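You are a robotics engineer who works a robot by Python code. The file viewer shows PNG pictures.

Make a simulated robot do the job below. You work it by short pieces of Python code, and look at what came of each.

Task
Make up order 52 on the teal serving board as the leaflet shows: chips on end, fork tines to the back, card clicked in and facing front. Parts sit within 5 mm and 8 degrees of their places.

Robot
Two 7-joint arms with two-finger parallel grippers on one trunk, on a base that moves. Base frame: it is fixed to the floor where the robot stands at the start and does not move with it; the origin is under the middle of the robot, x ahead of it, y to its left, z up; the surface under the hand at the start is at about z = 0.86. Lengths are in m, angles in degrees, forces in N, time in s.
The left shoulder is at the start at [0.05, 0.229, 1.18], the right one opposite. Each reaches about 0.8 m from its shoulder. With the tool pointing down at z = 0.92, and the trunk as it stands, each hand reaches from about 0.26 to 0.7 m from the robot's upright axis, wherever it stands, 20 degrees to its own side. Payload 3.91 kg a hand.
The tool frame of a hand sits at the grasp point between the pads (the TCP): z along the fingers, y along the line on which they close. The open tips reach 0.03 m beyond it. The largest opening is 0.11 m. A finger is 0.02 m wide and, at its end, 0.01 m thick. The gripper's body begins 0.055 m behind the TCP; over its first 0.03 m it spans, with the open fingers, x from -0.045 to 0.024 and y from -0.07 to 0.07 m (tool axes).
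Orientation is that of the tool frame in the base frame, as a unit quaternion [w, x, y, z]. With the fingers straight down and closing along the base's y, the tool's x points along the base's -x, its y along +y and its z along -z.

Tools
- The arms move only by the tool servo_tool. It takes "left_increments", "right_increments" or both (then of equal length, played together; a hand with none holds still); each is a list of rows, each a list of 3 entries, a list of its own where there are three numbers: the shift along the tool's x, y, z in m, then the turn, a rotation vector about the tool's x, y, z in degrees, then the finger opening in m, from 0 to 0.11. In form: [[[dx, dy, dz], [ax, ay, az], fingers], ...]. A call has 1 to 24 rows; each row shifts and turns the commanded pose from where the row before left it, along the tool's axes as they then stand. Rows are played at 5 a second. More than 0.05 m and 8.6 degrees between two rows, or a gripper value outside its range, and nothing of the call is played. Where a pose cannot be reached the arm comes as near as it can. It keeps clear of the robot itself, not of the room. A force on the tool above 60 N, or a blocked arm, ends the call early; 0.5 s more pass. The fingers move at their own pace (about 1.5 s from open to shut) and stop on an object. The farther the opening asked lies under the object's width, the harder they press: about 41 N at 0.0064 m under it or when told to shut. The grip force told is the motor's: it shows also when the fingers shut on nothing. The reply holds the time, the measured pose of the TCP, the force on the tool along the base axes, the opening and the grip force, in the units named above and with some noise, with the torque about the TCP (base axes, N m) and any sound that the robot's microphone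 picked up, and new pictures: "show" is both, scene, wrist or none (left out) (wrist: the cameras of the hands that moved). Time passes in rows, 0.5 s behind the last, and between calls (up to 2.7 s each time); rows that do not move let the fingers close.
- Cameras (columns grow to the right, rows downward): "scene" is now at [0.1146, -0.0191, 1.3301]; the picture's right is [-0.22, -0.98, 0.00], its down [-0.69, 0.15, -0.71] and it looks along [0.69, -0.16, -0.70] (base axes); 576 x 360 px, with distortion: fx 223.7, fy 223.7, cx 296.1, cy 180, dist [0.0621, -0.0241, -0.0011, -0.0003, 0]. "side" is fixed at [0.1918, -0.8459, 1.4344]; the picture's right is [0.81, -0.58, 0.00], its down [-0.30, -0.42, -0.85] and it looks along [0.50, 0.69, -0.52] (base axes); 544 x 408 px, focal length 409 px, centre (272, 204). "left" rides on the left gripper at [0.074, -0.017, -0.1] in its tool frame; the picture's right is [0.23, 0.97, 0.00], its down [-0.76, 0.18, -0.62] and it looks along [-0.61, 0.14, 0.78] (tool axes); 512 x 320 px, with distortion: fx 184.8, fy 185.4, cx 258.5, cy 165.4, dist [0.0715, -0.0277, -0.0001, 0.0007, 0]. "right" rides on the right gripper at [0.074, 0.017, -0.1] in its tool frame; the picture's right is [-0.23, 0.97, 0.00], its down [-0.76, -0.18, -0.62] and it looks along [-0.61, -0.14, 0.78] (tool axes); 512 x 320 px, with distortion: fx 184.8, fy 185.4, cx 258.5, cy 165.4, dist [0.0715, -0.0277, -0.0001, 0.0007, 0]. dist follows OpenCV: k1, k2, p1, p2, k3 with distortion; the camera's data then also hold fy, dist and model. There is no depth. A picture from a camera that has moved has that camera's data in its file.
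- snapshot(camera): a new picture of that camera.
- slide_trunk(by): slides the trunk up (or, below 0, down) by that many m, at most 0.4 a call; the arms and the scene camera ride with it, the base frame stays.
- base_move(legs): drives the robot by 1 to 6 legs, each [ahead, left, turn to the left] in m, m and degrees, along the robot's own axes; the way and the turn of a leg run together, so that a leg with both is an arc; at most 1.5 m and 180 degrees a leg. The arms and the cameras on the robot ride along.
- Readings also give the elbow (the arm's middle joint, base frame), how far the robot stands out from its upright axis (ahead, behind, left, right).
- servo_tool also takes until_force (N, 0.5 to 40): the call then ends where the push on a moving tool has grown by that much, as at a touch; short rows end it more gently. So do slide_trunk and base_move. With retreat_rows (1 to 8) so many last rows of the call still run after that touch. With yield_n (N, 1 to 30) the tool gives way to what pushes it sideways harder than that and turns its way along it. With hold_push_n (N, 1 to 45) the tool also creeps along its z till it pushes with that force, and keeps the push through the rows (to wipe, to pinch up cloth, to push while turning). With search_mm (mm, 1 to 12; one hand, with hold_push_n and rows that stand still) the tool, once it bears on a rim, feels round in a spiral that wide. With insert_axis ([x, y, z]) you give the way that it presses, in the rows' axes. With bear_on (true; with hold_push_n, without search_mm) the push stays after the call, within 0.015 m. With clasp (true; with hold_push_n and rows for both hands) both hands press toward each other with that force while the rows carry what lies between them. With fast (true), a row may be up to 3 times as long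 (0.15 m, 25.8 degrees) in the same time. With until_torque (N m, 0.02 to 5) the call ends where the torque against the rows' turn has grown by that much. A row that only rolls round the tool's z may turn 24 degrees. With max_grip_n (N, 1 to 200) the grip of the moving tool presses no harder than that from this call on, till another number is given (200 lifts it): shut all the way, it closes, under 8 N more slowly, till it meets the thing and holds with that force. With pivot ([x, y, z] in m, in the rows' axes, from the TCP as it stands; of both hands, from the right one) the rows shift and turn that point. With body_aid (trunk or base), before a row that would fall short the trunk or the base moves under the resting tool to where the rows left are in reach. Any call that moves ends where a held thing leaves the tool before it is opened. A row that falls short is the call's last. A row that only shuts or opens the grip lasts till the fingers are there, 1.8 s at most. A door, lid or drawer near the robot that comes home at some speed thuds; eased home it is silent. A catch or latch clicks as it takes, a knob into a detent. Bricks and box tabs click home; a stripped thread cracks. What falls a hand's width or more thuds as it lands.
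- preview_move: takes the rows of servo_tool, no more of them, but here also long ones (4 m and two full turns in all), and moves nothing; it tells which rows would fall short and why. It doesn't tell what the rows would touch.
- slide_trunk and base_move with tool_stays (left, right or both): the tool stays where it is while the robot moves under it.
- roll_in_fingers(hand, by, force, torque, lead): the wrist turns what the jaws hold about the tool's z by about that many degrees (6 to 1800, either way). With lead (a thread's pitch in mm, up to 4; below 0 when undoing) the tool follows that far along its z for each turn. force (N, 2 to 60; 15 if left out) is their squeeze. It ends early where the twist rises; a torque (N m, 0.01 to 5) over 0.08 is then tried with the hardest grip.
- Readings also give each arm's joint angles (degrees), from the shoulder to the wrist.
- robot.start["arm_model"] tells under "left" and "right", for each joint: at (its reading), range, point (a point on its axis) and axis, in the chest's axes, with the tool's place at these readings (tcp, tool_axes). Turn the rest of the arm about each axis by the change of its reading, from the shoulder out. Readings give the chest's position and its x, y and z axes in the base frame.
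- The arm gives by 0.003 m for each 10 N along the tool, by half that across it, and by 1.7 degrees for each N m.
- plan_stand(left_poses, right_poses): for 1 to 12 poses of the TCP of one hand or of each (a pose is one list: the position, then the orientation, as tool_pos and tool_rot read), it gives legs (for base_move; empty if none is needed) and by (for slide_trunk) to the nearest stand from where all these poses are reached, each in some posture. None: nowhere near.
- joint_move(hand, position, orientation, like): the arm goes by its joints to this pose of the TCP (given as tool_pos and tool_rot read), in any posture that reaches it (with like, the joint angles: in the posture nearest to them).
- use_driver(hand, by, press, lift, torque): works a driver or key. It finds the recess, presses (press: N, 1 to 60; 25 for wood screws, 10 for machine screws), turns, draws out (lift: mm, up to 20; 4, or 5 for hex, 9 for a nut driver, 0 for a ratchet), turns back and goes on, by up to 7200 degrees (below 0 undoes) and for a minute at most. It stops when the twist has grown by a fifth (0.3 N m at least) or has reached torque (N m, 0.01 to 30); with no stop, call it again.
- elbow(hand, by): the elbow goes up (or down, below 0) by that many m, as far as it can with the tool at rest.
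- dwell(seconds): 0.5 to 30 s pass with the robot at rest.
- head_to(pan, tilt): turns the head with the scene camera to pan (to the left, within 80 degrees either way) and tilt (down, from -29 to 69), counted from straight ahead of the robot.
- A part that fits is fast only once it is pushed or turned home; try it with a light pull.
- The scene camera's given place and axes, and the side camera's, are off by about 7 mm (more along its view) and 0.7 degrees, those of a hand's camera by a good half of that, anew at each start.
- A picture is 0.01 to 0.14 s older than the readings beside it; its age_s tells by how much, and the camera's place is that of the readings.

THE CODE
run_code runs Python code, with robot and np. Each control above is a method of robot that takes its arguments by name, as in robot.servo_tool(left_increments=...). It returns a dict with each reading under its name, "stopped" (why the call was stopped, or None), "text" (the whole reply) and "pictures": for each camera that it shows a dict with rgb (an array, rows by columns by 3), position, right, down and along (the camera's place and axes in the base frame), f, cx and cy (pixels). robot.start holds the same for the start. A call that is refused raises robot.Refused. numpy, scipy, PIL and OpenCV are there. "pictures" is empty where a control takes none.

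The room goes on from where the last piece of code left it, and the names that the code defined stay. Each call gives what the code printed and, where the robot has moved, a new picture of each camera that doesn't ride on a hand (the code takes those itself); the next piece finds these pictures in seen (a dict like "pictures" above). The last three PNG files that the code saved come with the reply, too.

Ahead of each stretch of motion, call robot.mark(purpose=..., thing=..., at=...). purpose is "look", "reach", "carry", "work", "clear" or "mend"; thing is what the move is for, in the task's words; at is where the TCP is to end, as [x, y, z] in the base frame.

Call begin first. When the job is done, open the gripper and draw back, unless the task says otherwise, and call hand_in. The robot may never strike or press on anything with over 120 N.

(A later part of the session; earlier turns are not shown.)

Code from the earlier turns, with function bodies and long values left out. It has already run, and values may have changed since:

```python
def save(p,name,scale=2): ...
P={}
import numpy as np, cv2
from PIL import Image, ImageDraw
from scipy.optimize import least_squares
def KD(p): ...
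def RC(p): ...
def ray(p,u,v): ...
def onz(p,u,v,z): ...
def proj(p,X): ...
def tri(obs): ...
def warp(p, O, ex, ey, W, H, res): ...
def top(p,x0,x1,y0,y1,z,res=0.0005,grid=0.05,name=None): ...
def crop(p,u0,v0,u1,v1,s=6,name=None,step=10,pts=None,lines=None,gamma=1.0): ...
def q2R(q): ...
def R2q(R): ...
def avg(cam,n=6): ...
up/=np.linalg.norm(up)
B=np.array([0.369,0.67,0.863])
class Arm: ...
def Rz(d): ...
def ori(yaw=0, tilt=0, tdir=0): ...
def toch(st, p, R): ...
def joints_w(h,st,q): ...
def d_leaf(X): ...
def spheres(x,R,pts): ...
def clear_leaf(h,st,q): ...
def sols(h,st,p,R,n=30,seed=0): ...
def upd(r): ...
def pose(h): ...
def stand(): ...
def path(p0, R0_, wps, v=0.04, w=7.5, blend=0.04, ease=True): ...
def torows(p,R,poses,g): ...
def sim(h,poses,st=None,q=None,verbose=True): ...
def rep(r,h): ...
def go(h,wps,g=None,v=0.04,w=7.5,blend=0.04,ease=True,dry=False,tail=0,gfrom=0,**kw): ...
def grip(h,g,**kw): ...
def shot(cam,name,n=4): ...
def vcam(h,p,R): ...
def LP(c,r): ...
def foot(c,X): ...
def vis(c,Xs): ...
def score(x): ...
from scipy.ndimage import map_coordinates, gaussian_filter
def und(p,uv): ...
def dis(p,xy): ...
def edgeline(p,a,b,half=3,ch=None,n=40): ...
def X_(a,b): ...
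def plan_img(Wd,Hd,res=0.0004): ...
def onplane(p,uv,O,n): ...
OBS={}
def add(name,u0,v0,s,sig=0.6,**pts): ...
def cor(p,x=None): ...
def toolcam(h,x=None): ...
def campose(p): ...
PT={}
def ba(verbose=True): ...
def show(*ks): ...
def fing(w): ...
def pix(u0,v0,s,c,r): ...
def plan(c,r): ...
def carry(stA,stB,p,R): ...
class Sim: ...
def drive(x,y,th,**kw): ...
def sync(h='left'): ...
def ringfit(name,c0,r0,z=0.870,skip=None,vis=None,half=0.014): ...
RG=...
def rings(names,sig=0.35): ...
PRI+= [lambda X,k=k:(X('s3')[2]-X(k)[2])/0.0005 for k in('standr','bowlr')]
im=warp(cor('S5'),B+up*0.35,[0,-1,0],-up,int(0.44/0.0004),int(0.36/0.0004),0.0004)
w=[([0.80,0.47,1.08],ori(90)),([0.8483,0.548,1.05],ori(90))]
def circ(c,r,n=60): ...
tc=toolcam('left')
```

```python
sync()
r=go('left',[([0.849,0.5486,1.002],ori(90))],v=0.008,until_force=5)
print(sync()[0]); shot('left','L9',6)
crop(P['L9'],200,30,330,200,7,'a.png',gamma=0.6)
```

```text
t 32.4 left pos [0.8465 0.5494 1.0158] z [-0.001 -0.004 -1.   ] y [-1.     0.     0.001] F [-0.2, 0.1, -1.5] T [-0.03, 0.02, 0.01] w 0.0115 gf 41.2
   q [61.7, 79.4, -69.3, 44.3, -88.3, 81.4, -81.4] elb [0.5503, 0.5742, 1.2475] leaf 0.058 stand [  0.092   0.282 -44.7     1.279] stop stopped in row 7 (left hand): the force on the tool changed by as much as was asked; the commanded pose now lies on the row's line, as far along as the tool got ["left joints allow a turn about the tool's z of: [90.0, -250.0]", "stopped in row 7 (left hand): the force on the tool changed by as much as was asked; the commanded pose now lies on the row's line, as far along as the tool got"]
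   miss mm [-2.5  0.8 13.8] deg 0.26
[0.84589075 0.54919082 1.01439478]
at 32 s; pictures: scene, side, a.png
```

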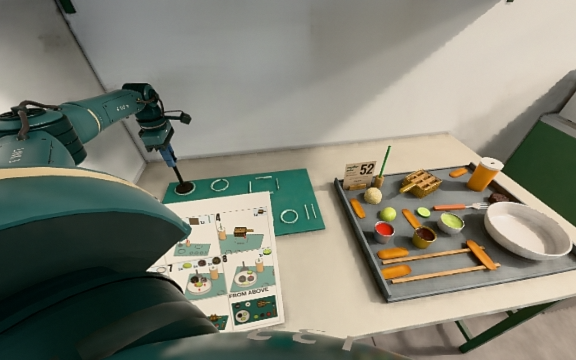

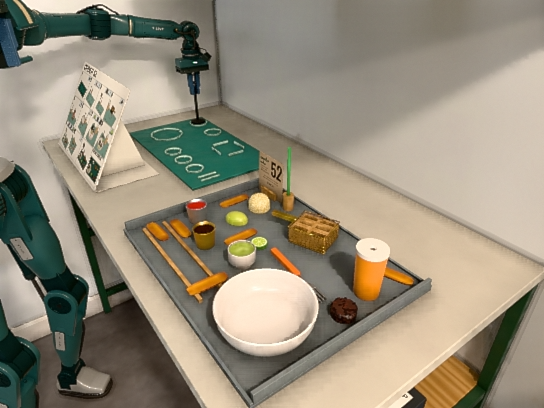

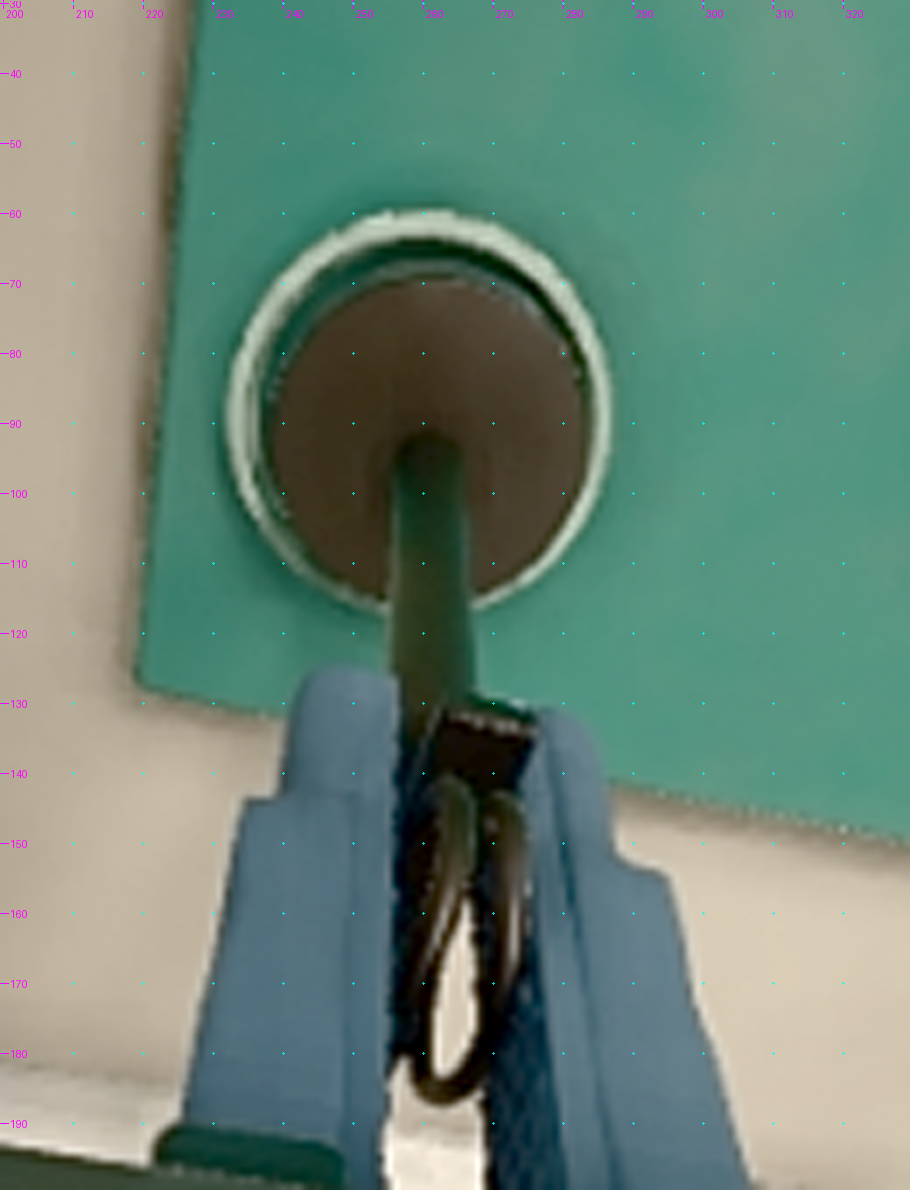

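```python
def edgecirc(c,c0,r0,z,sign=1,half=0.004,ch=(.33,.33,.33),angs=None,fixr=None,thr=6):
    g=c['rgb'].astype(float)@np.array(ch); c0=np.array(c0[:2],float)
    for it in range(3):
        pts=[]
        for a in np.radians(np.arange(0,360,4) if angs is None else angs):
            rr=np.arange(r0-half,r0+half,0.0001); d=np.array([np.cos(a),np.sin(a)])
            uv=proj(c,np.c_[c0+rr[:,None]*d,np.full(len(rr),z)])
            if uv.min()<1 or uv[:,0].max()>g.shape[1]-2 or uv[:,1].max()>g.shape[0]-2: continue
            v=map_coordinates(g,[uv[:,1],uv[:,0]],order=3,prefilter=True) if 0 else map_coordinates(g,[uv[:,1],uv[:,0]],order=1)
            gr=gaussian_filter(np.gradient(v),4)*10; gr=gr*sign if sign else np.abs(gr)
            k=gr.argmax()
            if gr[k]<thr or k in(0,len(rr)-1): continue
            pts.append(c0+d*rr[k])
        pts=np.array(pts)
        s=least_squares(lambda x:np.linalg.norm(pts-x[:2],axis=1)-(fixr or x[2]),[*c0,r0],loss='cauchy',f_scale=0.0003); c0=s.x[:2]; r0=fixr or s.x[2]
    return c0.round(4),round(r0,4),len(pts),round(float(np.median(np.abs(s.fun)))*1000,2)
for n in ('L8','L9'):
    c=cor(n); p,R=campose(n)
    for z in (0.872,0.876):
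        print(n,p.round(4),z,'outer',edgecirc(c,(0.849,0.548),0.034,z,-1,ch=(.7,0,.3),angs=np.arange(-200,20,4) if n=='L8' else None))
    print('bowl',ringfit(n,(0.701,0.5065),0.054,z=0.872))
c=cor('L9'); p,R=campose('L9')
for dz in (0.131,0.136): print('foot',edgecirc(c,p[:2],0.027,p[2]-dz,1,half=0.003,ch=(0,1,0),thr=3))
top(c,0.80,0.90,0.50,0.60,0.876,res=0.0001,grid=0.01,name='a.png')
```

```text
L8 [0.8493 0.5468 1.049 ] 0.872 outer (array([0.8495, 0.5483]), np.float64(0.0341), 49, 0.16)
L8 [0.8493 0.5468 1.049 ] 0.876 outer (array([0.8497, 0.5472]), np.float64(0.0336), 49, 0.18)
bowl (array([0.70028848, 0.50760665]), np.float64(0.05428498247797308), 60, np.float64(0.00029156869957019157))
L9 [0.8459 0.5492 1.0144] 0.872 outer (array([0.8471, 0.5481]), np.float64(0.0343), 84, 0.18)
L9 [0.8459 0.5492 1.0144] 0.876 outer (array([0.8474, 0.5469]), np.float64(0.0338), 84, 0.19)
bowl (array([0.69855456, 0.50715431]), np.float64(0.05402847123684842), 60, np.float64(0.00027355301736279095))
foot (array([0.8461, 0.5474]), np.float64(0.0277), 66, 0.37)
foot (array([0.8455, 0.549 ]), np.float64(0.0283), 66, 0.33)
at 32 s; pictures: a.png
```

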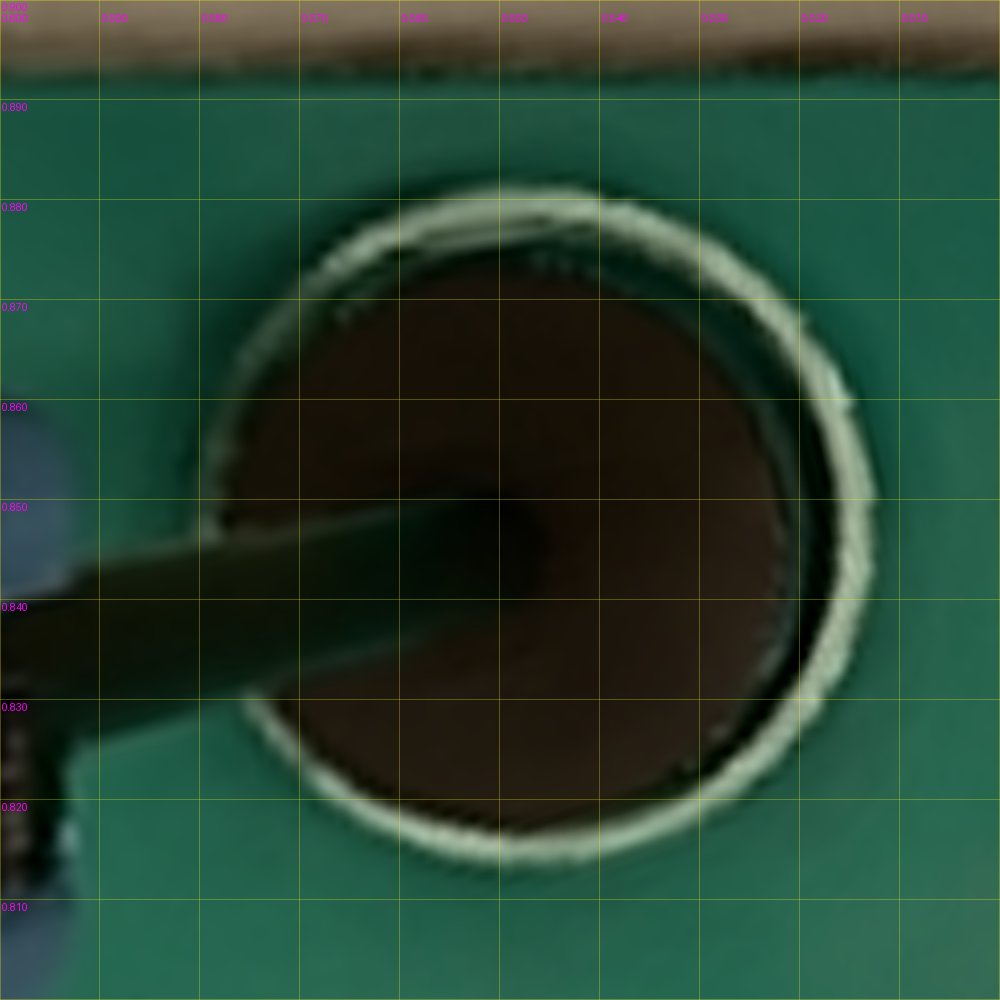

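```python
p,R=sync()
r=go('left',[(p+[0.0016,-0.0013,0.0003],R),(p+[0.0016,-0.0013,-0.013],R)],v=0.003,blend=0.001,until_force=5)
print(sync()[0]); shot('left','L10',6)
c=cor('L10'); p,R=campose('L10')
print('outer',edgecirc(c,(0.848,0.548),0.034,0.874,-1,ch=(.7,0,.3)))
print('foot',edgecirc(c,p[:2],0.027,p[2]-0.134,1,half=0.003,ch=(0,1,0),thr=3))
top(c,0.80,0.90,0.50,0.60,0.876,res=0.00015,grid=0.01,name='a.png')
```

```text
t 33.7 left pos [0.8479 0.5472 1.0165] z [-0.004  0.004 -1.   ] y [-1.    -0.003  0.004] F [-0.7, 0.2, 0.3] T [0.06, 0.02, 0.03] w 0.0115 gf 41.0
   q [62.3, 78.6, -69.2, 43.3, -89.1, 82.1, -81.5] elb [0.5495, 0.5709, 1.2501] leaf 0.057 stand [  0.091   0.282 -44.7     1.279] stop stopped in row 4 (left hand): the force on the tool changed by as much as was asked; the commanded pose now lies on the row's line, as far along as the tool got ["left joints allow a turn about the tool's z of: [90.0, -250.0]", "stopped in row 4 (left hand): the force on the tool changed by as much as was asked; the commanded pose now lies on the row's line, as far along as the tool got"]
   miss mm [ 0.4 -0.7 15.1] deg 0.40
[0.84714031 0.54706518 1.0141713 ]
outer (array([0.8472, 0.547 ]), np.float64(0.034), 80, 0.19)
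foot (array([0.8471, 0.5476]), np.float64(0.0287), 58, 0.4)
at 34 s; pictures: scene, side, a.png
```

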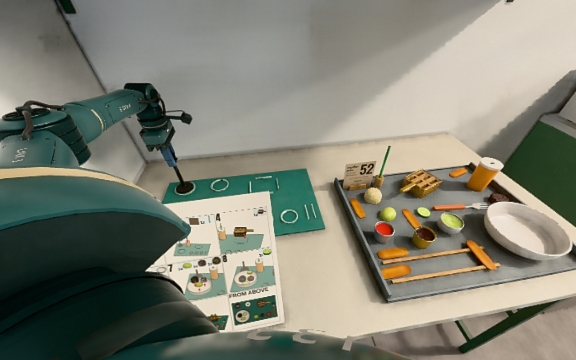

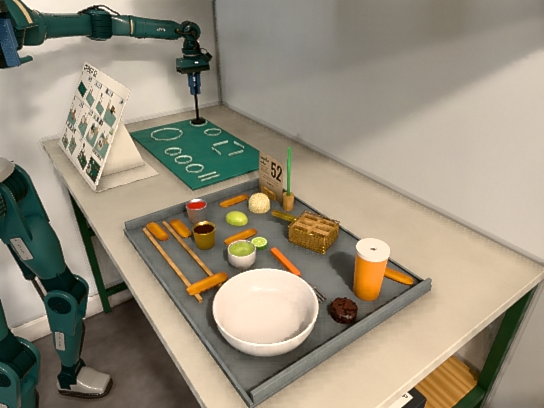

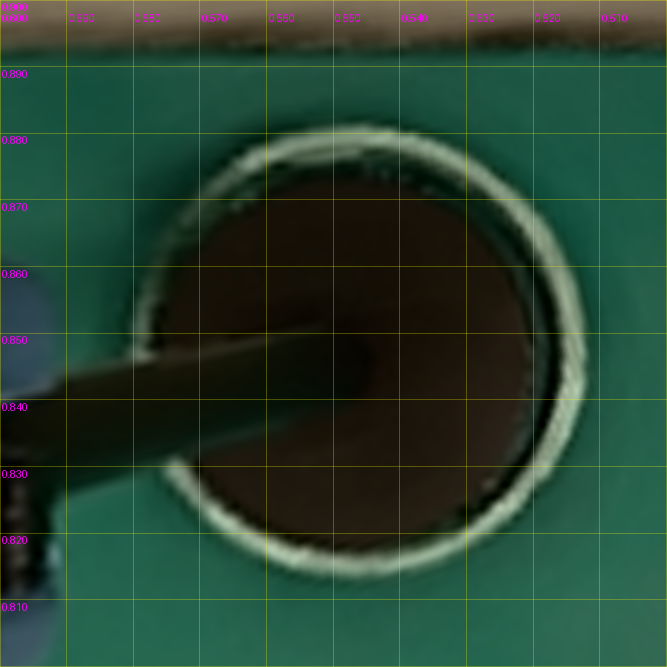

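```python
p,R=sync(); STAND=p.copy()
robot.mark(purpose="clear", thing="card stand", at=(p+[0,0,0.075]).tolist())
r=grip('left',0.03)
shot('left','L11')
r=go('left',[(p+[0,0,0.072],None)],v=0.03)
shot('left','L12',6)
robot.mark(purpose="reach", thing="cup", at=[0.685,-0.478,0.965])
sync()
w=[([0.76,0.35,1.09],None),([0.68,0.05,1.075],ori(90))]
go('left',w,g=0.085,dry=True)
r=go('left',w,g=0.085)
shot('left','L13'); shot('scene','S7')
r=drive(0.098,-0.245,-45)
print(sync()[0]); shot('left','L14',6)
crop(P['L12'],200,30,330,200,6,'a.png',gamma=0.6)
crop(P['L14'],0,0,512,260,3,'b.png',step=20)
```

```text
t 34.2 left pos [0.8486 0.5462 1.0153] z [-0.006  0.006 -1.   ] y [-1.    -0.003  0.006] F [-0.7, -0.1, 0.6] T [0.01, -0.01, 0.01] w 0.0302 gf 0.1
   q [62.5, 78.3, -69.2, 43.0, -89.3, 82.2, -81.5] elb [0.5523, 0.5689, 1.2483] leaf 0.057 stand [  0.091   0.282 -44.7     1.279] stop None ["left joints allow a turn about the tool's z of: [90.0, -250.0]"]
t 35.4 left pos [0.8447 0.549  1.0865] z [-0.004  0.004 -1.   ] y [-1.    -0.003  0.004] F [-0.4, -0.7, 0.2] T [0.0, 0.02, 0.03] w 0.0302 gf 0.0
   q [71.1, 81.4, -65.5, 47.3, -96.2, 92.7, -80.0] elb [0.5494, 0.5823, 1.2655] leaf 0.073 stand [  0.091   0.282 -44.7     1.279] stop None ["left joints allow a turn about the tool's z of: [90.0, -250.0]"]
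   miss mm [-2.4  1.9  0.3] deg 0.11
sim n 15 err 0.0000 marg 19 leaf 0.067 q [ 84.  34. -81.  66. -97.  93. -14.] elbow [0.588 0.336 1.252]
every row is in reach
t 38.8 left pos [0.6825 0.0509 1.0764] z [-0.006 -0.003 -1.   ] y [-1.    -0.001  0.006] F [0.8, -0.8, 0.5] T [0.01, -0.01, 0.0] w 0.0845 gf 0.1
   q [78.1, 33.5, -70.3, 66.3, -104.1, 97.7, -15.1] elb [0.5856, 0.3343, 1.2321] leaf 0.059 stand [  0.092   0.282 -44.7     1.28 ] stop None ["left joints allow a turn about the tool's z of: [150.0, -190.0]"]
   miss mm [2.5 0.9 1.4] deg 0.37
t 42.7 left pos [ 0.6762 -0.5012  1.0757] z [-0.006 -0.003 -1.   ] y [-1.     0.025  0.006] F [-0.1, -0.8, -0.3] T [-0.04, 0.02, 0.0] w 0.0845 gf 0.0
   q [78.0, 33.6, -70.3, 66.5, -104.1, 97.6, -15.0] elb [0.5887, -0.2167, 1.2313] leaf 0.384 stand [  0.094  -0.254 -46.203   1.279] stop None []
   xyh [0.0941, -0.253, -46.3] out [0.671, 0.295, 0.455, 0.486]
[ 0.67715189 -0.50024713  1.07646676]
at 43 s; pictures: scene, side, a.png, b.png
```

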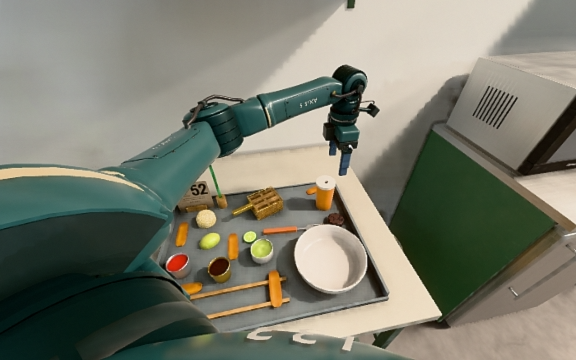

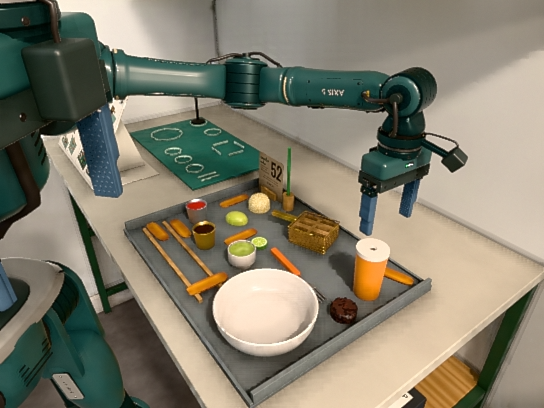

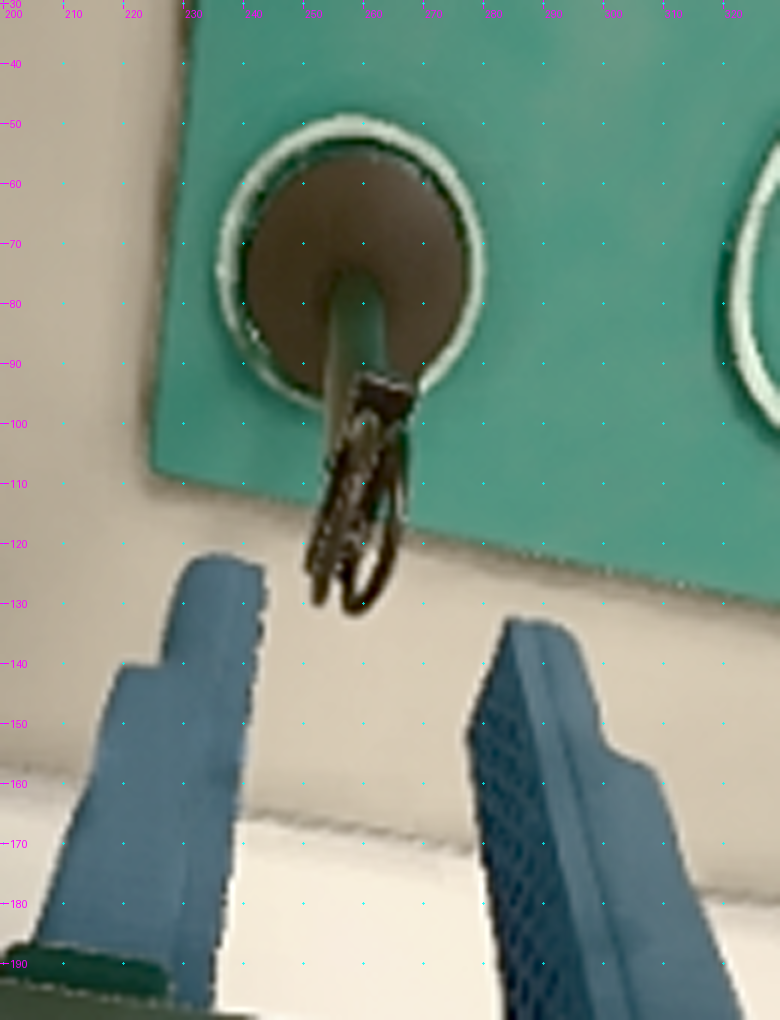

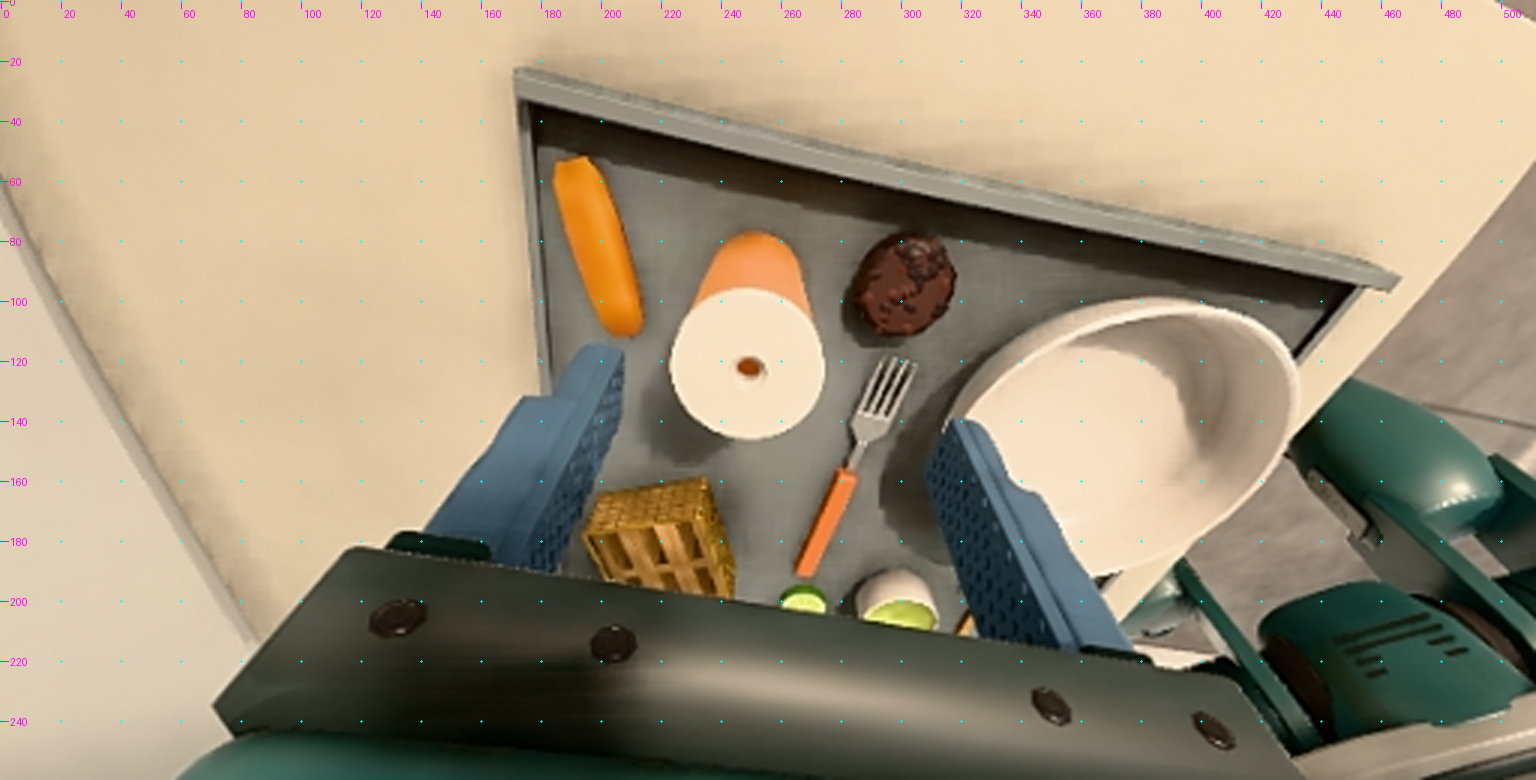

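```python
c=cor('L14')
f=edgecirc(c,(0.685,-0.478),0.032,0.972,-1,half=0.006,ch=(0,0,1)); print(f)
print('hole',edgecirc(c,f[0],0.005,0.972,1,half=0.003,ch=(0,0,1)))
print('L5',edgecirc(cor('L5'),(0.685,-0.478),0.032,0.972,-1,half=0.006,ch=(0,0,1)), 'L4',edgecirc(cor('L4'),(0.685,-0.478),0.032,0.972,-1,half=0.006,ch=(0,0,1)))
top(cor('L5'),0.64,0.73,-0.52,-0.43,0.972,res=0.0001,grid=0.01,name='a.png')
sync()
t=np.array([*f[0],0.965])
r=go('left',[(t+[0,0,0.06],ori(90)),(t,ori(90))],v=0.03,g=0.082,blend=0.02)
r=grip('left',0.0,max_grip_n=28)
print(sync()[0]); shot('left','L15',6)
crop(P['L15'],130,30,400,220,5,'b.png',gamma=0.8)
```

```text
(array([ 0.6857, -0.4757]), np.float64(0.0312), 90, 0.39)
hole (array([ 0.6854, -0.4776]), np.float64(0.0042), 90, 0.37)
L5 (array([ 0.6857, -0.4761]), np.float64(0.0304), 69, 0.19) L4 (array([ 0.6846, -0.476 ]), np.float64(0.0319), 90, 0.56)
t 44.4 left pos [ 0.6862 -0.4769  0.9632] z [-0.    -0.006 -1.   ] y [-1.     0.001 -0.   ] F [-0.6, -0.6, 0.1] T [-0.01, 0.0, -0.02] w 0.0817 gf 0.1
   q [67.4, 35.7, -73.1, 64.9, -107.9, 85.1, -16.7] elb [0.5824, -0.1958, 1.1844] leaf 0.371 stand [  0.093  -0.255 -46.211   1.28 ] stop None ["left joints allow a turn about the tool's z of: [150.0, -190.0]"]
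   miss mm [ 0.5 -1.2 -1.8] deg 0.33
t 45.8 left pos [ 0.6869 -0.4768  0.964 ] z [ 0.001 -0.004 -1.   ] y [-1.     0.001 -0.001] F [-0.1, -0.3, -0.7] T [0.02, -0.02, -0.01] w 0.0594 gf 24.2
   q [67.4, 35.8, -73.1, 65.1, -107.9, 85.1, -16.5] elb [0.5824, -0.1958, 1.1844] leaf 0.370 stand [  0.093  -0.255 -46.211   1.28 ] stop None ["left joints allow a turn about the tool's z of: [150.0, -190.0]"]
[ 0.68570543 -0.47631707  0.96330277]
at 46 s; pictures: scene, side, a.png, b.png
```

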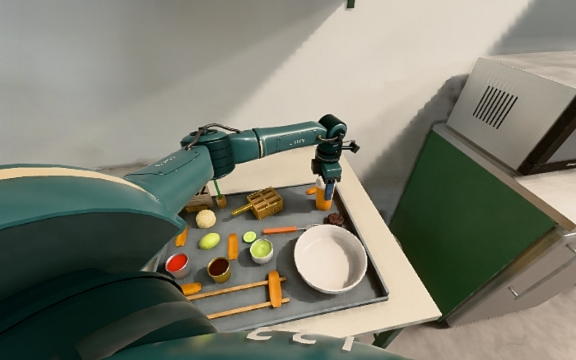

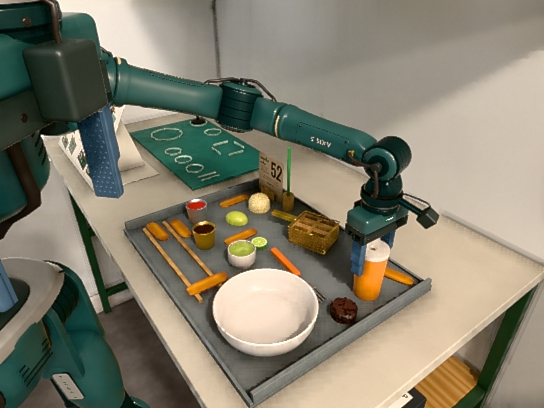

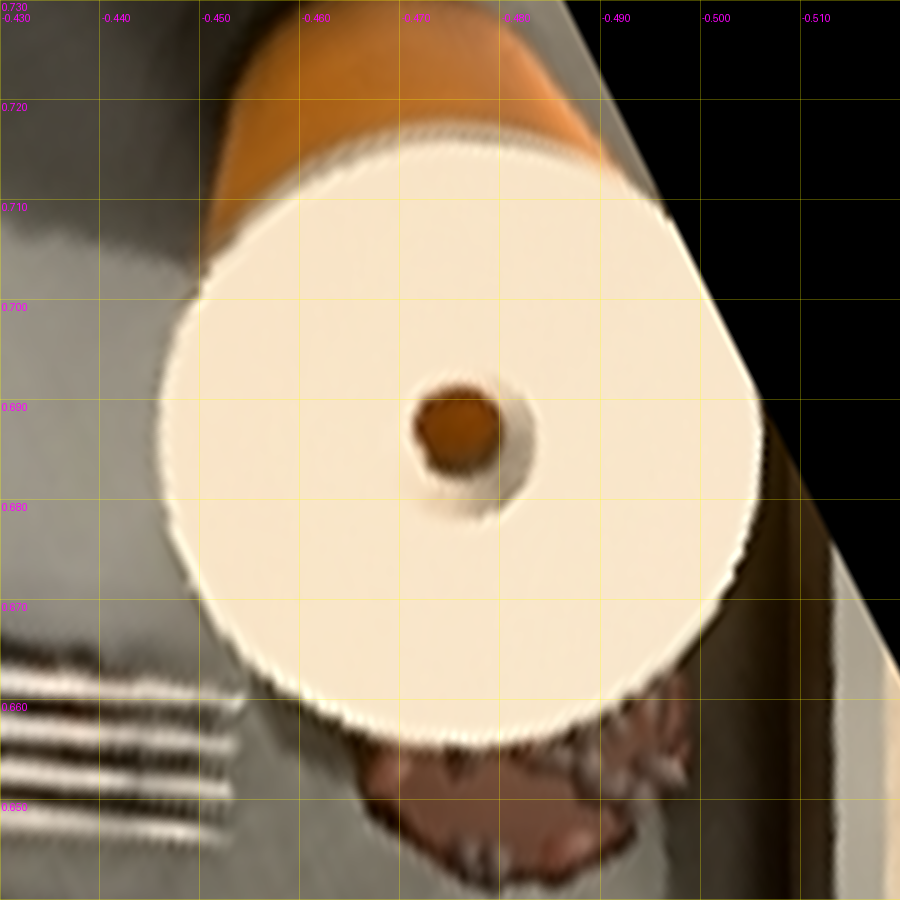

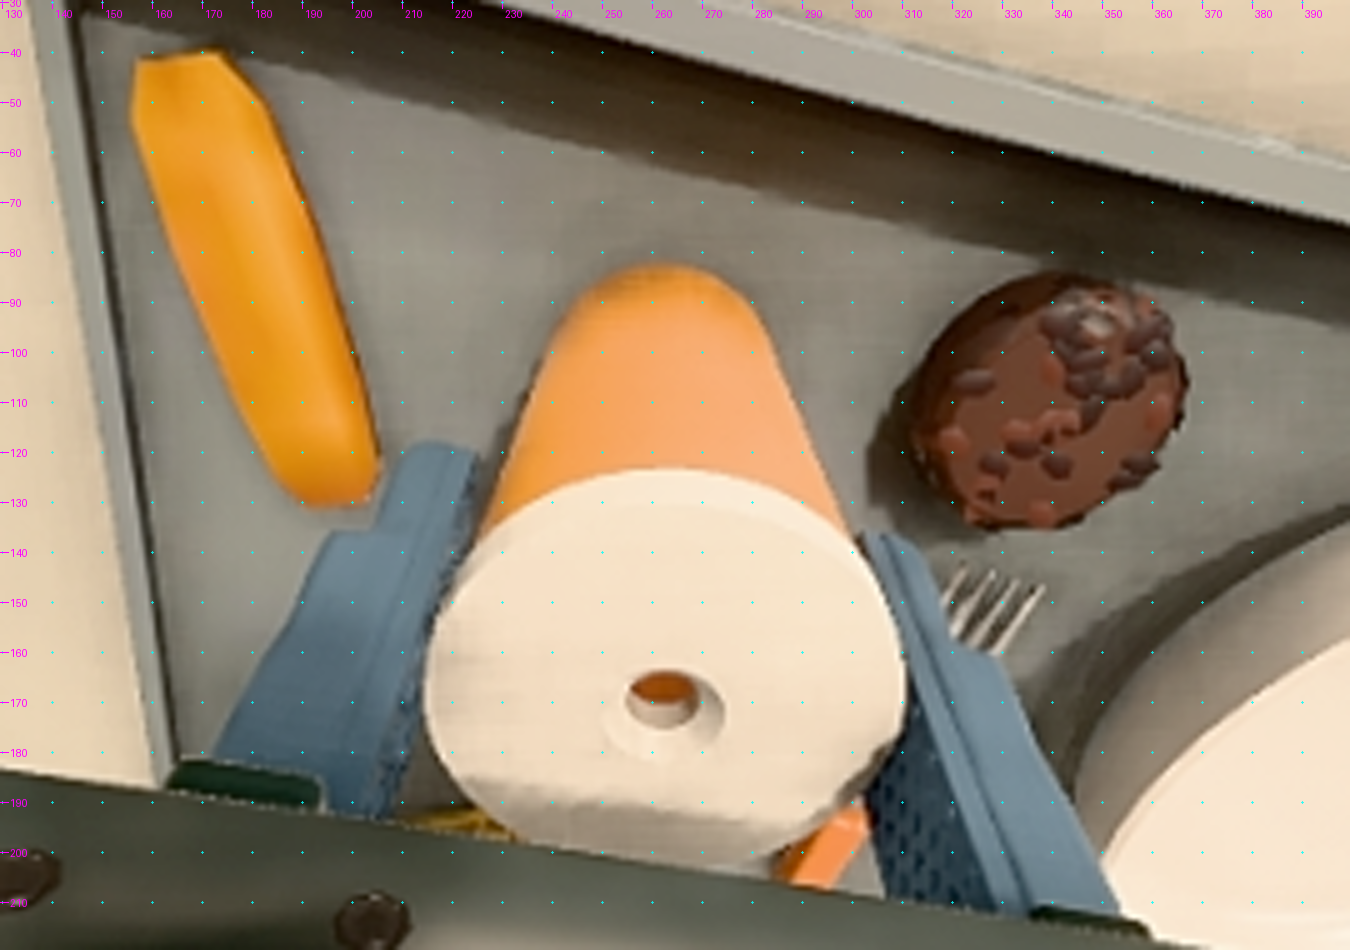

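```python
robot.mark(purpose="carry", thing="cup", at=[0.8456,0.428,0.97])
p,R=sync(); CUPPICK=p.copy()
w1=[(p+[0,0,0.06],None),([0.665,-0.30,1.075],ori(90))]
s=Sim(); s.go('lift',w1); s.drive((0.104,0.155,-45,1.279)); s.go('pre',[([0.8456,0.415,1.03],ori(90))]); s.go('pl',[([0.8456,0.428,0.968],None)])
r=go('left',w1)
shot('left','L16')
r=drive(0.106,0.16,-45)
sync()
w=[([0.80,0.33,1.06],ori(90)),([0.8456,0.422,1.015],ori(90))]
go('left',w,dry=True)
r=go('left',w)
print(sync()[0]); shot('left','L17',6); shot('scene','S8')
crop(P['L17'],130,0,400,220,5,'a.png',gamma=0.8)
```

```text
lift           sim n 8 err 0.0000 marg 23 leaf 0.224 q [ 76.  72. -76. 104. -94.  92. -13.] elbow [ 0.579 -0.012  1.257]
drive (0.104, 0.155, -45, 1.279) tcp [0.676 0.122 1.074] leaf 0.077
pre            sim n 10 err 0.0000 marg 24 leaf 0.071 q [ 65.  84. -73.  53. -87.  82. -77.] elbow [0.552 0.464 1.262]
pl             sim n 3 err 0.0000 marg 36 leaf 0.056 q [ 56.  80. -75.  46. -81.  73. -81.] elbow [0.558 0.452 1.244]
t 47.8 left pos [ 0.6651 -0.2984  1.0753] z [-0.006 -0.003 -1.   ] y [-1.    -0.003  0.006] F [-0.1, 1.0, -2.6] T [0.0, -0.04, -0.03] w 0.0594 gf 24.0
   q [67.5, 71.7, -65.6, 103.9, -95.7, 94.4, -13.0] elb [0.5765, -0.0111, 1.2407] leaf 0.218 stand [  0.094  -0.255 -46.211   1.28 ] stop None ["left joints allow a turn about the tool's z of: [150.0, -180.0]"]
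   miss mm [0.1 1.6 0.3] deg 0.40
t 51.1 left pos [0.6805 0.1179 1.074 ] z [-0.003 -0.003 -1.   ] y [-1.    -0.017  0.003] F [-0.3, -0.2, -1.8] T [0.0, 0.01, -0.04] w 0.0594 gf 24.2
   q [67.5, 71.6, -65.6, 103.8, -95.8, 94.5, -13.0] elb [0.5924, 0.4065, 1.2436] leaf 0.070 stand [  0.109   0.156 -45.555   1.279] stop None []
   xyh [0.1078, 0.1571, -45.6] out [0.519, 0.295, 0.583, 0.487]
sim n 11 err 0.0000 marg 21 leaf 0.071 q [ 55.  86. -68.  54. -85.  79. -77.] elbow [0.554 0.469 1.262]
every row is in reach
t 53.8 left pos [0.8439 0.4246 1.0139] z [ 0.  0. -1.] y [-1.  0.  0.] F [0.7, 0.6, -3.1] T [0.03, 0.01, -0.01] w 0.0594 gf 24.8
   q [54.4, 86.2, -67.2, 54.7, -84.3, 78.3, -77.1] elb [0.5499, 0.4709, 1.2611] leaf 0.073 stand [  0.11    0.156 -45.551   1.28 ] stop None ["left joints allow a turn about the tool's z of: [90.0, -240.0]"]
   miss mm [-1.7  2.6 -1.1] deg 0.00
[0.84503919 0.42413209 1.01330019]
at 54 s; pictures: scene, side, a.png
```

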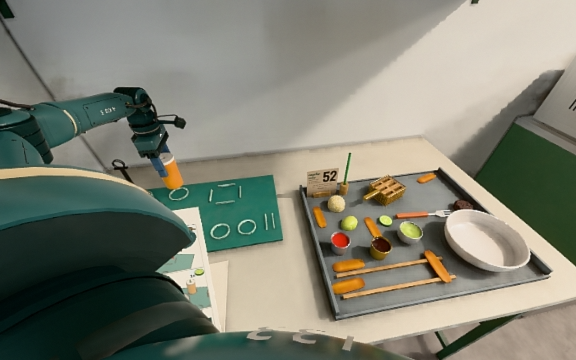

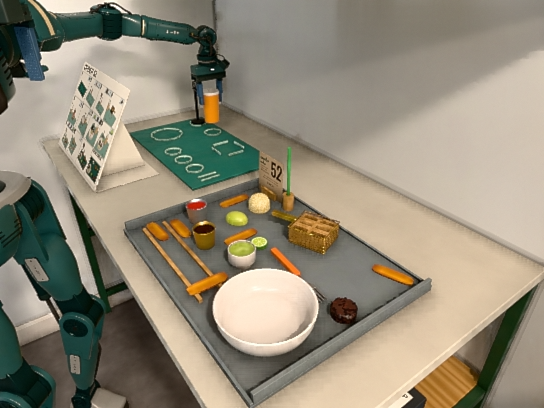

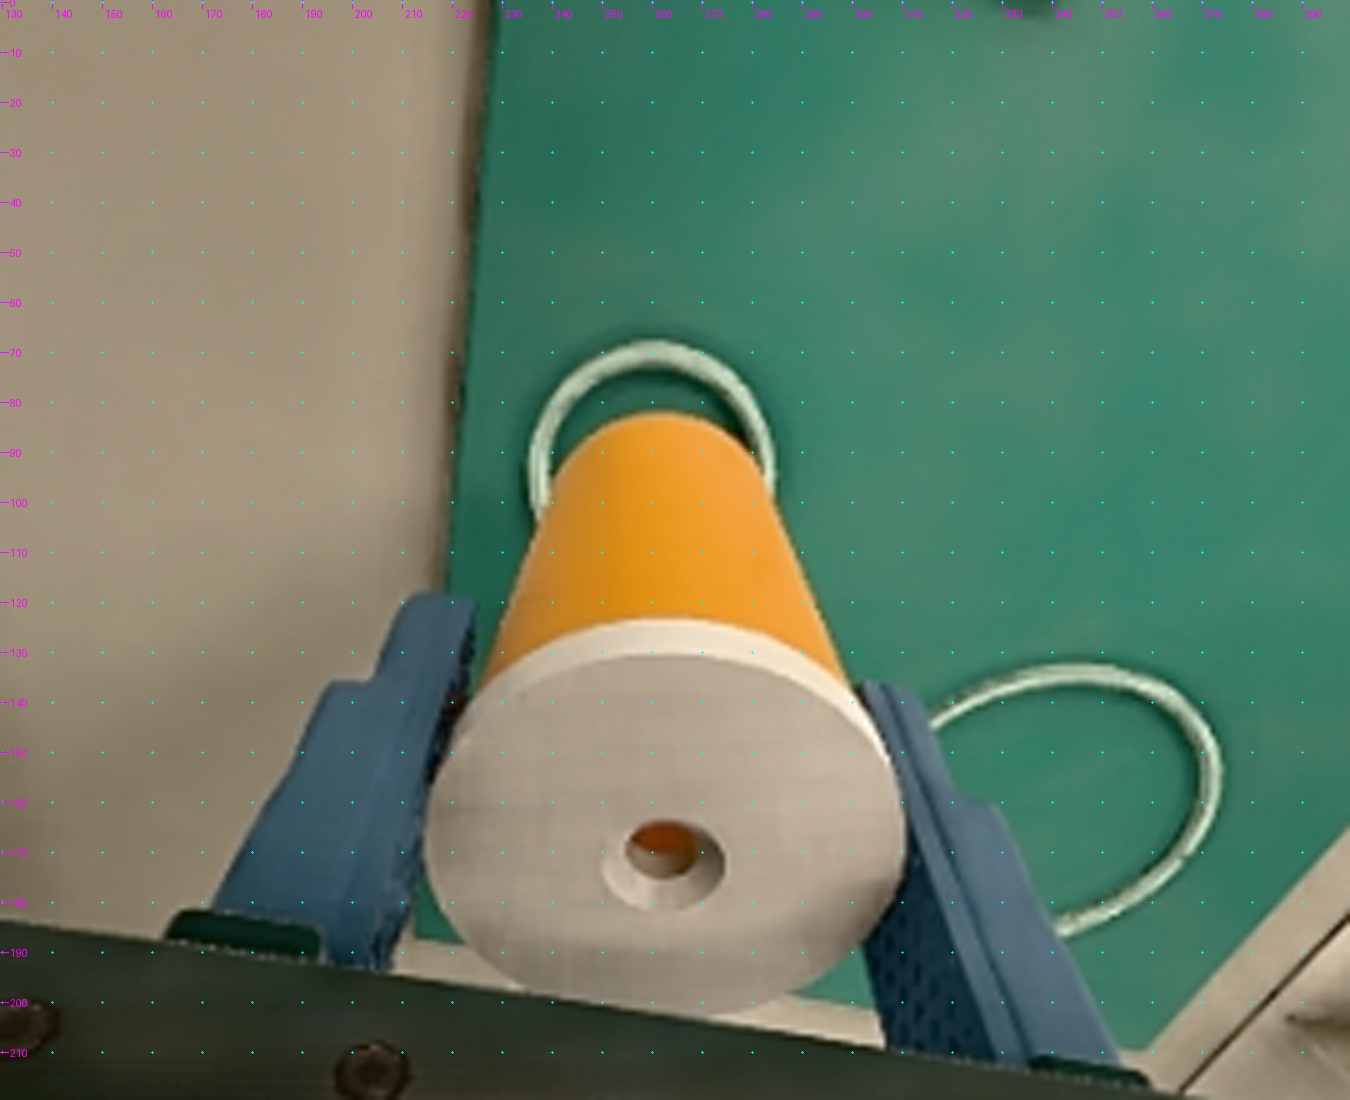

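```python
c=cor('L17'); p,R=campose('L17')
o=edgecirc(c,(0.8456,0.428),0.031,0.873,-1,ch=(.7,0,.3),angs=np.arange(-185,10,4)); print('ring',o)
print('ring fixed r',edgecirc(c,(0.8456,0.428),0.031,0.873,-1,ch=(.7,0,.3),angs=np.arange(-185,10,4),fixr=0.0313))
print('L7 ring',edgecirc(cor('L7'),(0.8456,0.428),0.031,0.873,-1,ch=(.7,0,.3)))
f=edgecirc(c,p[:2],0.025,p[2]-0.0995,-1,ch=(1,0,-1),angs=np.arange(-160,-20,4)); print('foot',f,'rel',f[0]-p[:2])
l=edgecirc(c,p[:2],0.0075,p[2]+0.0085,0,half=0.0015,thr=2); print('funnel',l,l[0]-p[:2])
print('tcp',p)
```

```text
ring (array([0.8451, 0.4272]), np.float64(0.031), 48, 0.15)
ring fixed r (array([0.8449, 0.4276]), 0.0313, 48, 0.27)
L7 ring (array([0.846 , 0.4292]), np.float64(0.0315), 90, 0.5)
foot (array([0.8439, 0.4253]), np.float64(0.0254), 35, 0.09) rel [-0.00113919  0.00116791]
funnel (array([0.8442, 0.4261]), np.float64(0.0078), 81, 0.08) [-0.00083919  0.00196791]
tcp [0.84503919 0.42413209 1.01330019]
at 54 s; pictures: none, as the robot has not moved
```

```python
p,R=sync()
t=p+[0.0011,0.0022,0]
r=go('left',[(np.r_[t[:2],0.99],R),(np.r_[t[:2],0.963],R)],v=0.008,until_force=4,blend=0.005)
print(sync()[0]); shot('left','L18',6)
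crop(P['L18'],180,40,350,220,5,'a.png',gamma=0.8)
```

```text
t 56.7 left pos [0.8447 0.4262 0.9676] z [ 0.001  0.001 -1.   ] y [-1.     0.    -0.001] F [0.4, 1.5, -1.4] T [0.08, -0.04, 0.03] w 0.0594 gf 24.0
   q [49.4, 82.8, -69.3, 50.6, -81.1, 71.8, -78.9] elb [0.5604, 0.4601, 1.2506] leaf 0.060 stand [  0.11    0.156 -45.547   1.28 ] stop stopped in row 8 (left hand): the force on the tool changed by as much as was asked; the commanded pose now lies on the row's line, as far along as the tool got ["left joints allow a turn about the tool's z of: [90.0, -250.0]", "stopped in row 8 (left hand): the force on the tool changed by as much as was asked; the commanded pose now lies on the row's line, as far along as the tool got"]
   miss mm [-1.4 -0.1  4.6] deg 0.09
[0.84603979 0.42605866 0.96713465]
at 57 s; pictures: scene, side, a.png
```

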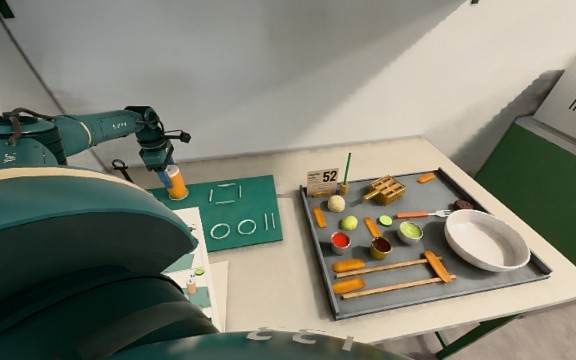

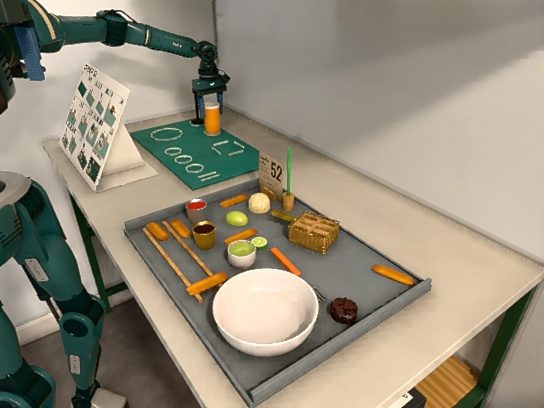

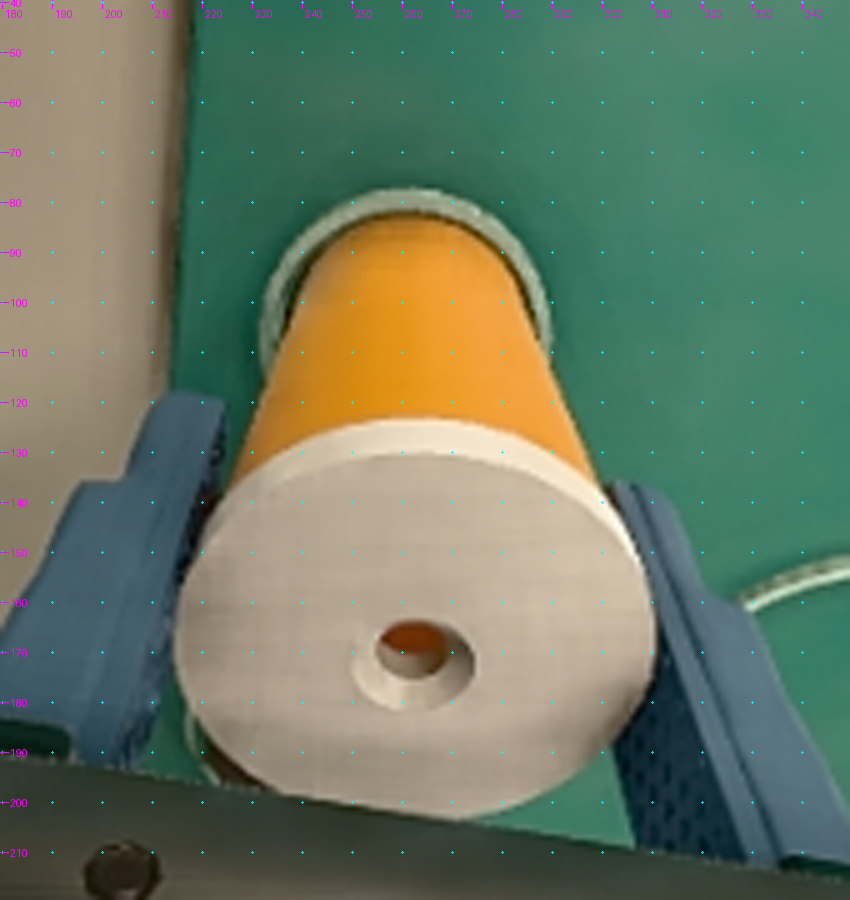

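```python
p,R=sync(); CUP=p.copy()
robot.mark(purpose="clear", thing="cup", at=(p+[0,0,0.06]).tolist())
r=grip('left',0.078)
r=go('left',[(p+[0,0,0.055],None)],v=0.03)
shot('left','L19',6)
robot.mark(purpose="reach", thing="straw", at=[0.746,-0.14,1.038])
sync()
Rs=ori(-40,20,-40); gp=np.array([0.750,-0.144,1.022])
pre=gp-Rs[:,2]*0.015+[-0.012,0.01,0.05]
w=[([0.80,0.33,1.08],ori(75)),(pre+[0,0.03,0.02],ori(-33,19,-40)),(pre,Rs)]
go('left',w,g=0.03,dry=True)
s=Sim(); s.go('a',w); s.go('g',[(gp-Rs[:,2]*0.015,Rs)]); s.go('l',[(gp-Rs[:,2]*0.015+[0,0,0.06],Rs),([0.79,0.15,1.17],ori(0,20,0)),([0.84,0.425,1.17],ori(25,20,25))]); s.go('in',[([0.84,0.425,1.04],ori(25,20,25))])
```

```text
t 57.2 left pos [0.8443 0.4246 0.9682] z [ 0.004  0.001 -1.   ] y [-1.     0.    -0.004] F [-0.1, -0.6, -0.5] T [-0.02, 0.01, -0.03] w 0.0777 gf 0.0
   q [49.4, 82.8, -69.3, 50.8, -81.2, 71.7, -78.8] elb [0.5571, 0.4596, 1.2495] leaf 0.060 stand [  0.11    0.156 -45.551   1.28 ] stop None ["left joints allow a turn about the tool's z of: [90.0, -250.0]"]
t 58.4 left pos [0.848  0.4277 1.0211] z [ 0.003  0.003 -1.   ] y [-1.     0.    -0.003] F [-0.5, -0.2, -0.7] T [0.0, 0.01, 0.0] w 0.0777 gf 0.1
   q [54.4, 86.0, -65.5, 53.6, -85.5, 79.6, -77.7] elb [0.5532, 0.4712, 1.2603] leaf 0.073 stand [  0.11    0.156 -45.547   1.28 ] stop None ["left joints allow a turn about the tool's z of: [90.0, -250.0]"]
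   miss mm [ 2.   1.6 -1. ] deg 0.11
sim n 20 err 0.0000 marg 23 leaf 0.068 q [  84.   34.  -83.   68. -109.   77. -140.] elbow [0.608 0.202 1.256]
every row is in reach
a              sim n 20 err 0.0000 marg 23 leaf 0.068 q [  84.   34.  -83.   68. -109.   77. -140.] elbow [0.608 0.202 1.256]
g              sim n 3 err 0.0000 marg 30 leaf 0.073 q [  82.   31.  -87.   61. -108.   69. -142.] elbow [0.602 0.185 1.242]
l              sim n 18 err 0.0000 marg 23 leaf 0.081 q [  87.   98.  -75.   80. -107.   90. -129.] elbow [0.512 0.515 1.287]
in             sim n 5 err 0.0000 marg 29 leaf 0.090 q [  69.   98.  -84.   81. -102.   64. -122.] elbow [0.513 0.514 1.291]
at 58 s; pictures: scene, side
```

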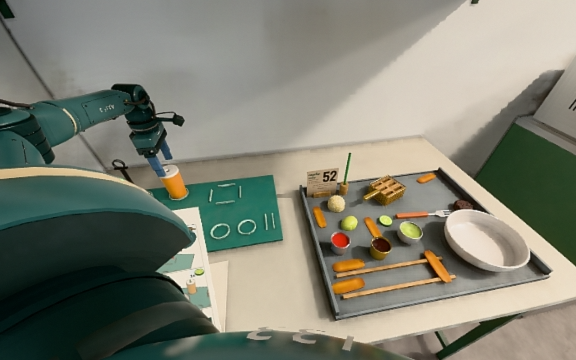

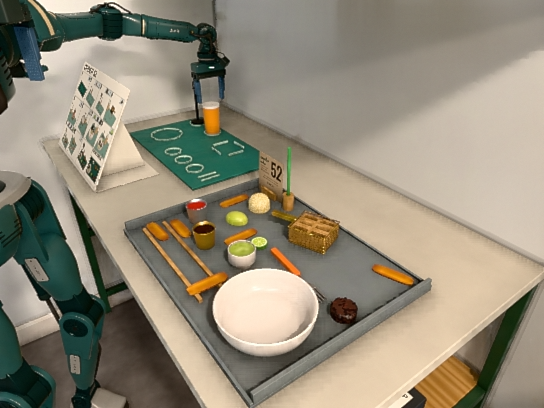

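```python
r=go('left',w,g=0.03,gfrom=2)
print(sync()[0]); shot('left','L20',6); shot('side','side5')
crop(P['L20'],0,0,512,260,3,'a.png',step=20)
c=cor('L20')
crop(P['L20'],210,0,320,160,8,'b.png',pts=proj(c,[PT['straw']]))
```

```text
t 62.9 left pos [ 0.737  -0.1337  1.0909] z [ 0.257 -0.227 -0.939] y [ 0.64   0.769 -0.01 ] F [-0.1, -0.1, 0.0] T [0.0, -0.03, -0.01] w 0.03 gf 0.1
   q [77.3, 32.2, -68.7, 67.0, -117.4, 82.4, -142.7] elb [0.6004, 0.1923, 1.2288] leaf 0.063 stand [  0.11    0.157 -45.547   1.282] stop None ["left joints allow a turn about the tool's z of: [30.0, -330.0]"]
   miss mm [ 2.9 -3.   4.8] deg 0.64
[ 0.73620859 -0.1339388   1.09112252]
at 63 s; pictures: scene, side, a.png, b.png
```

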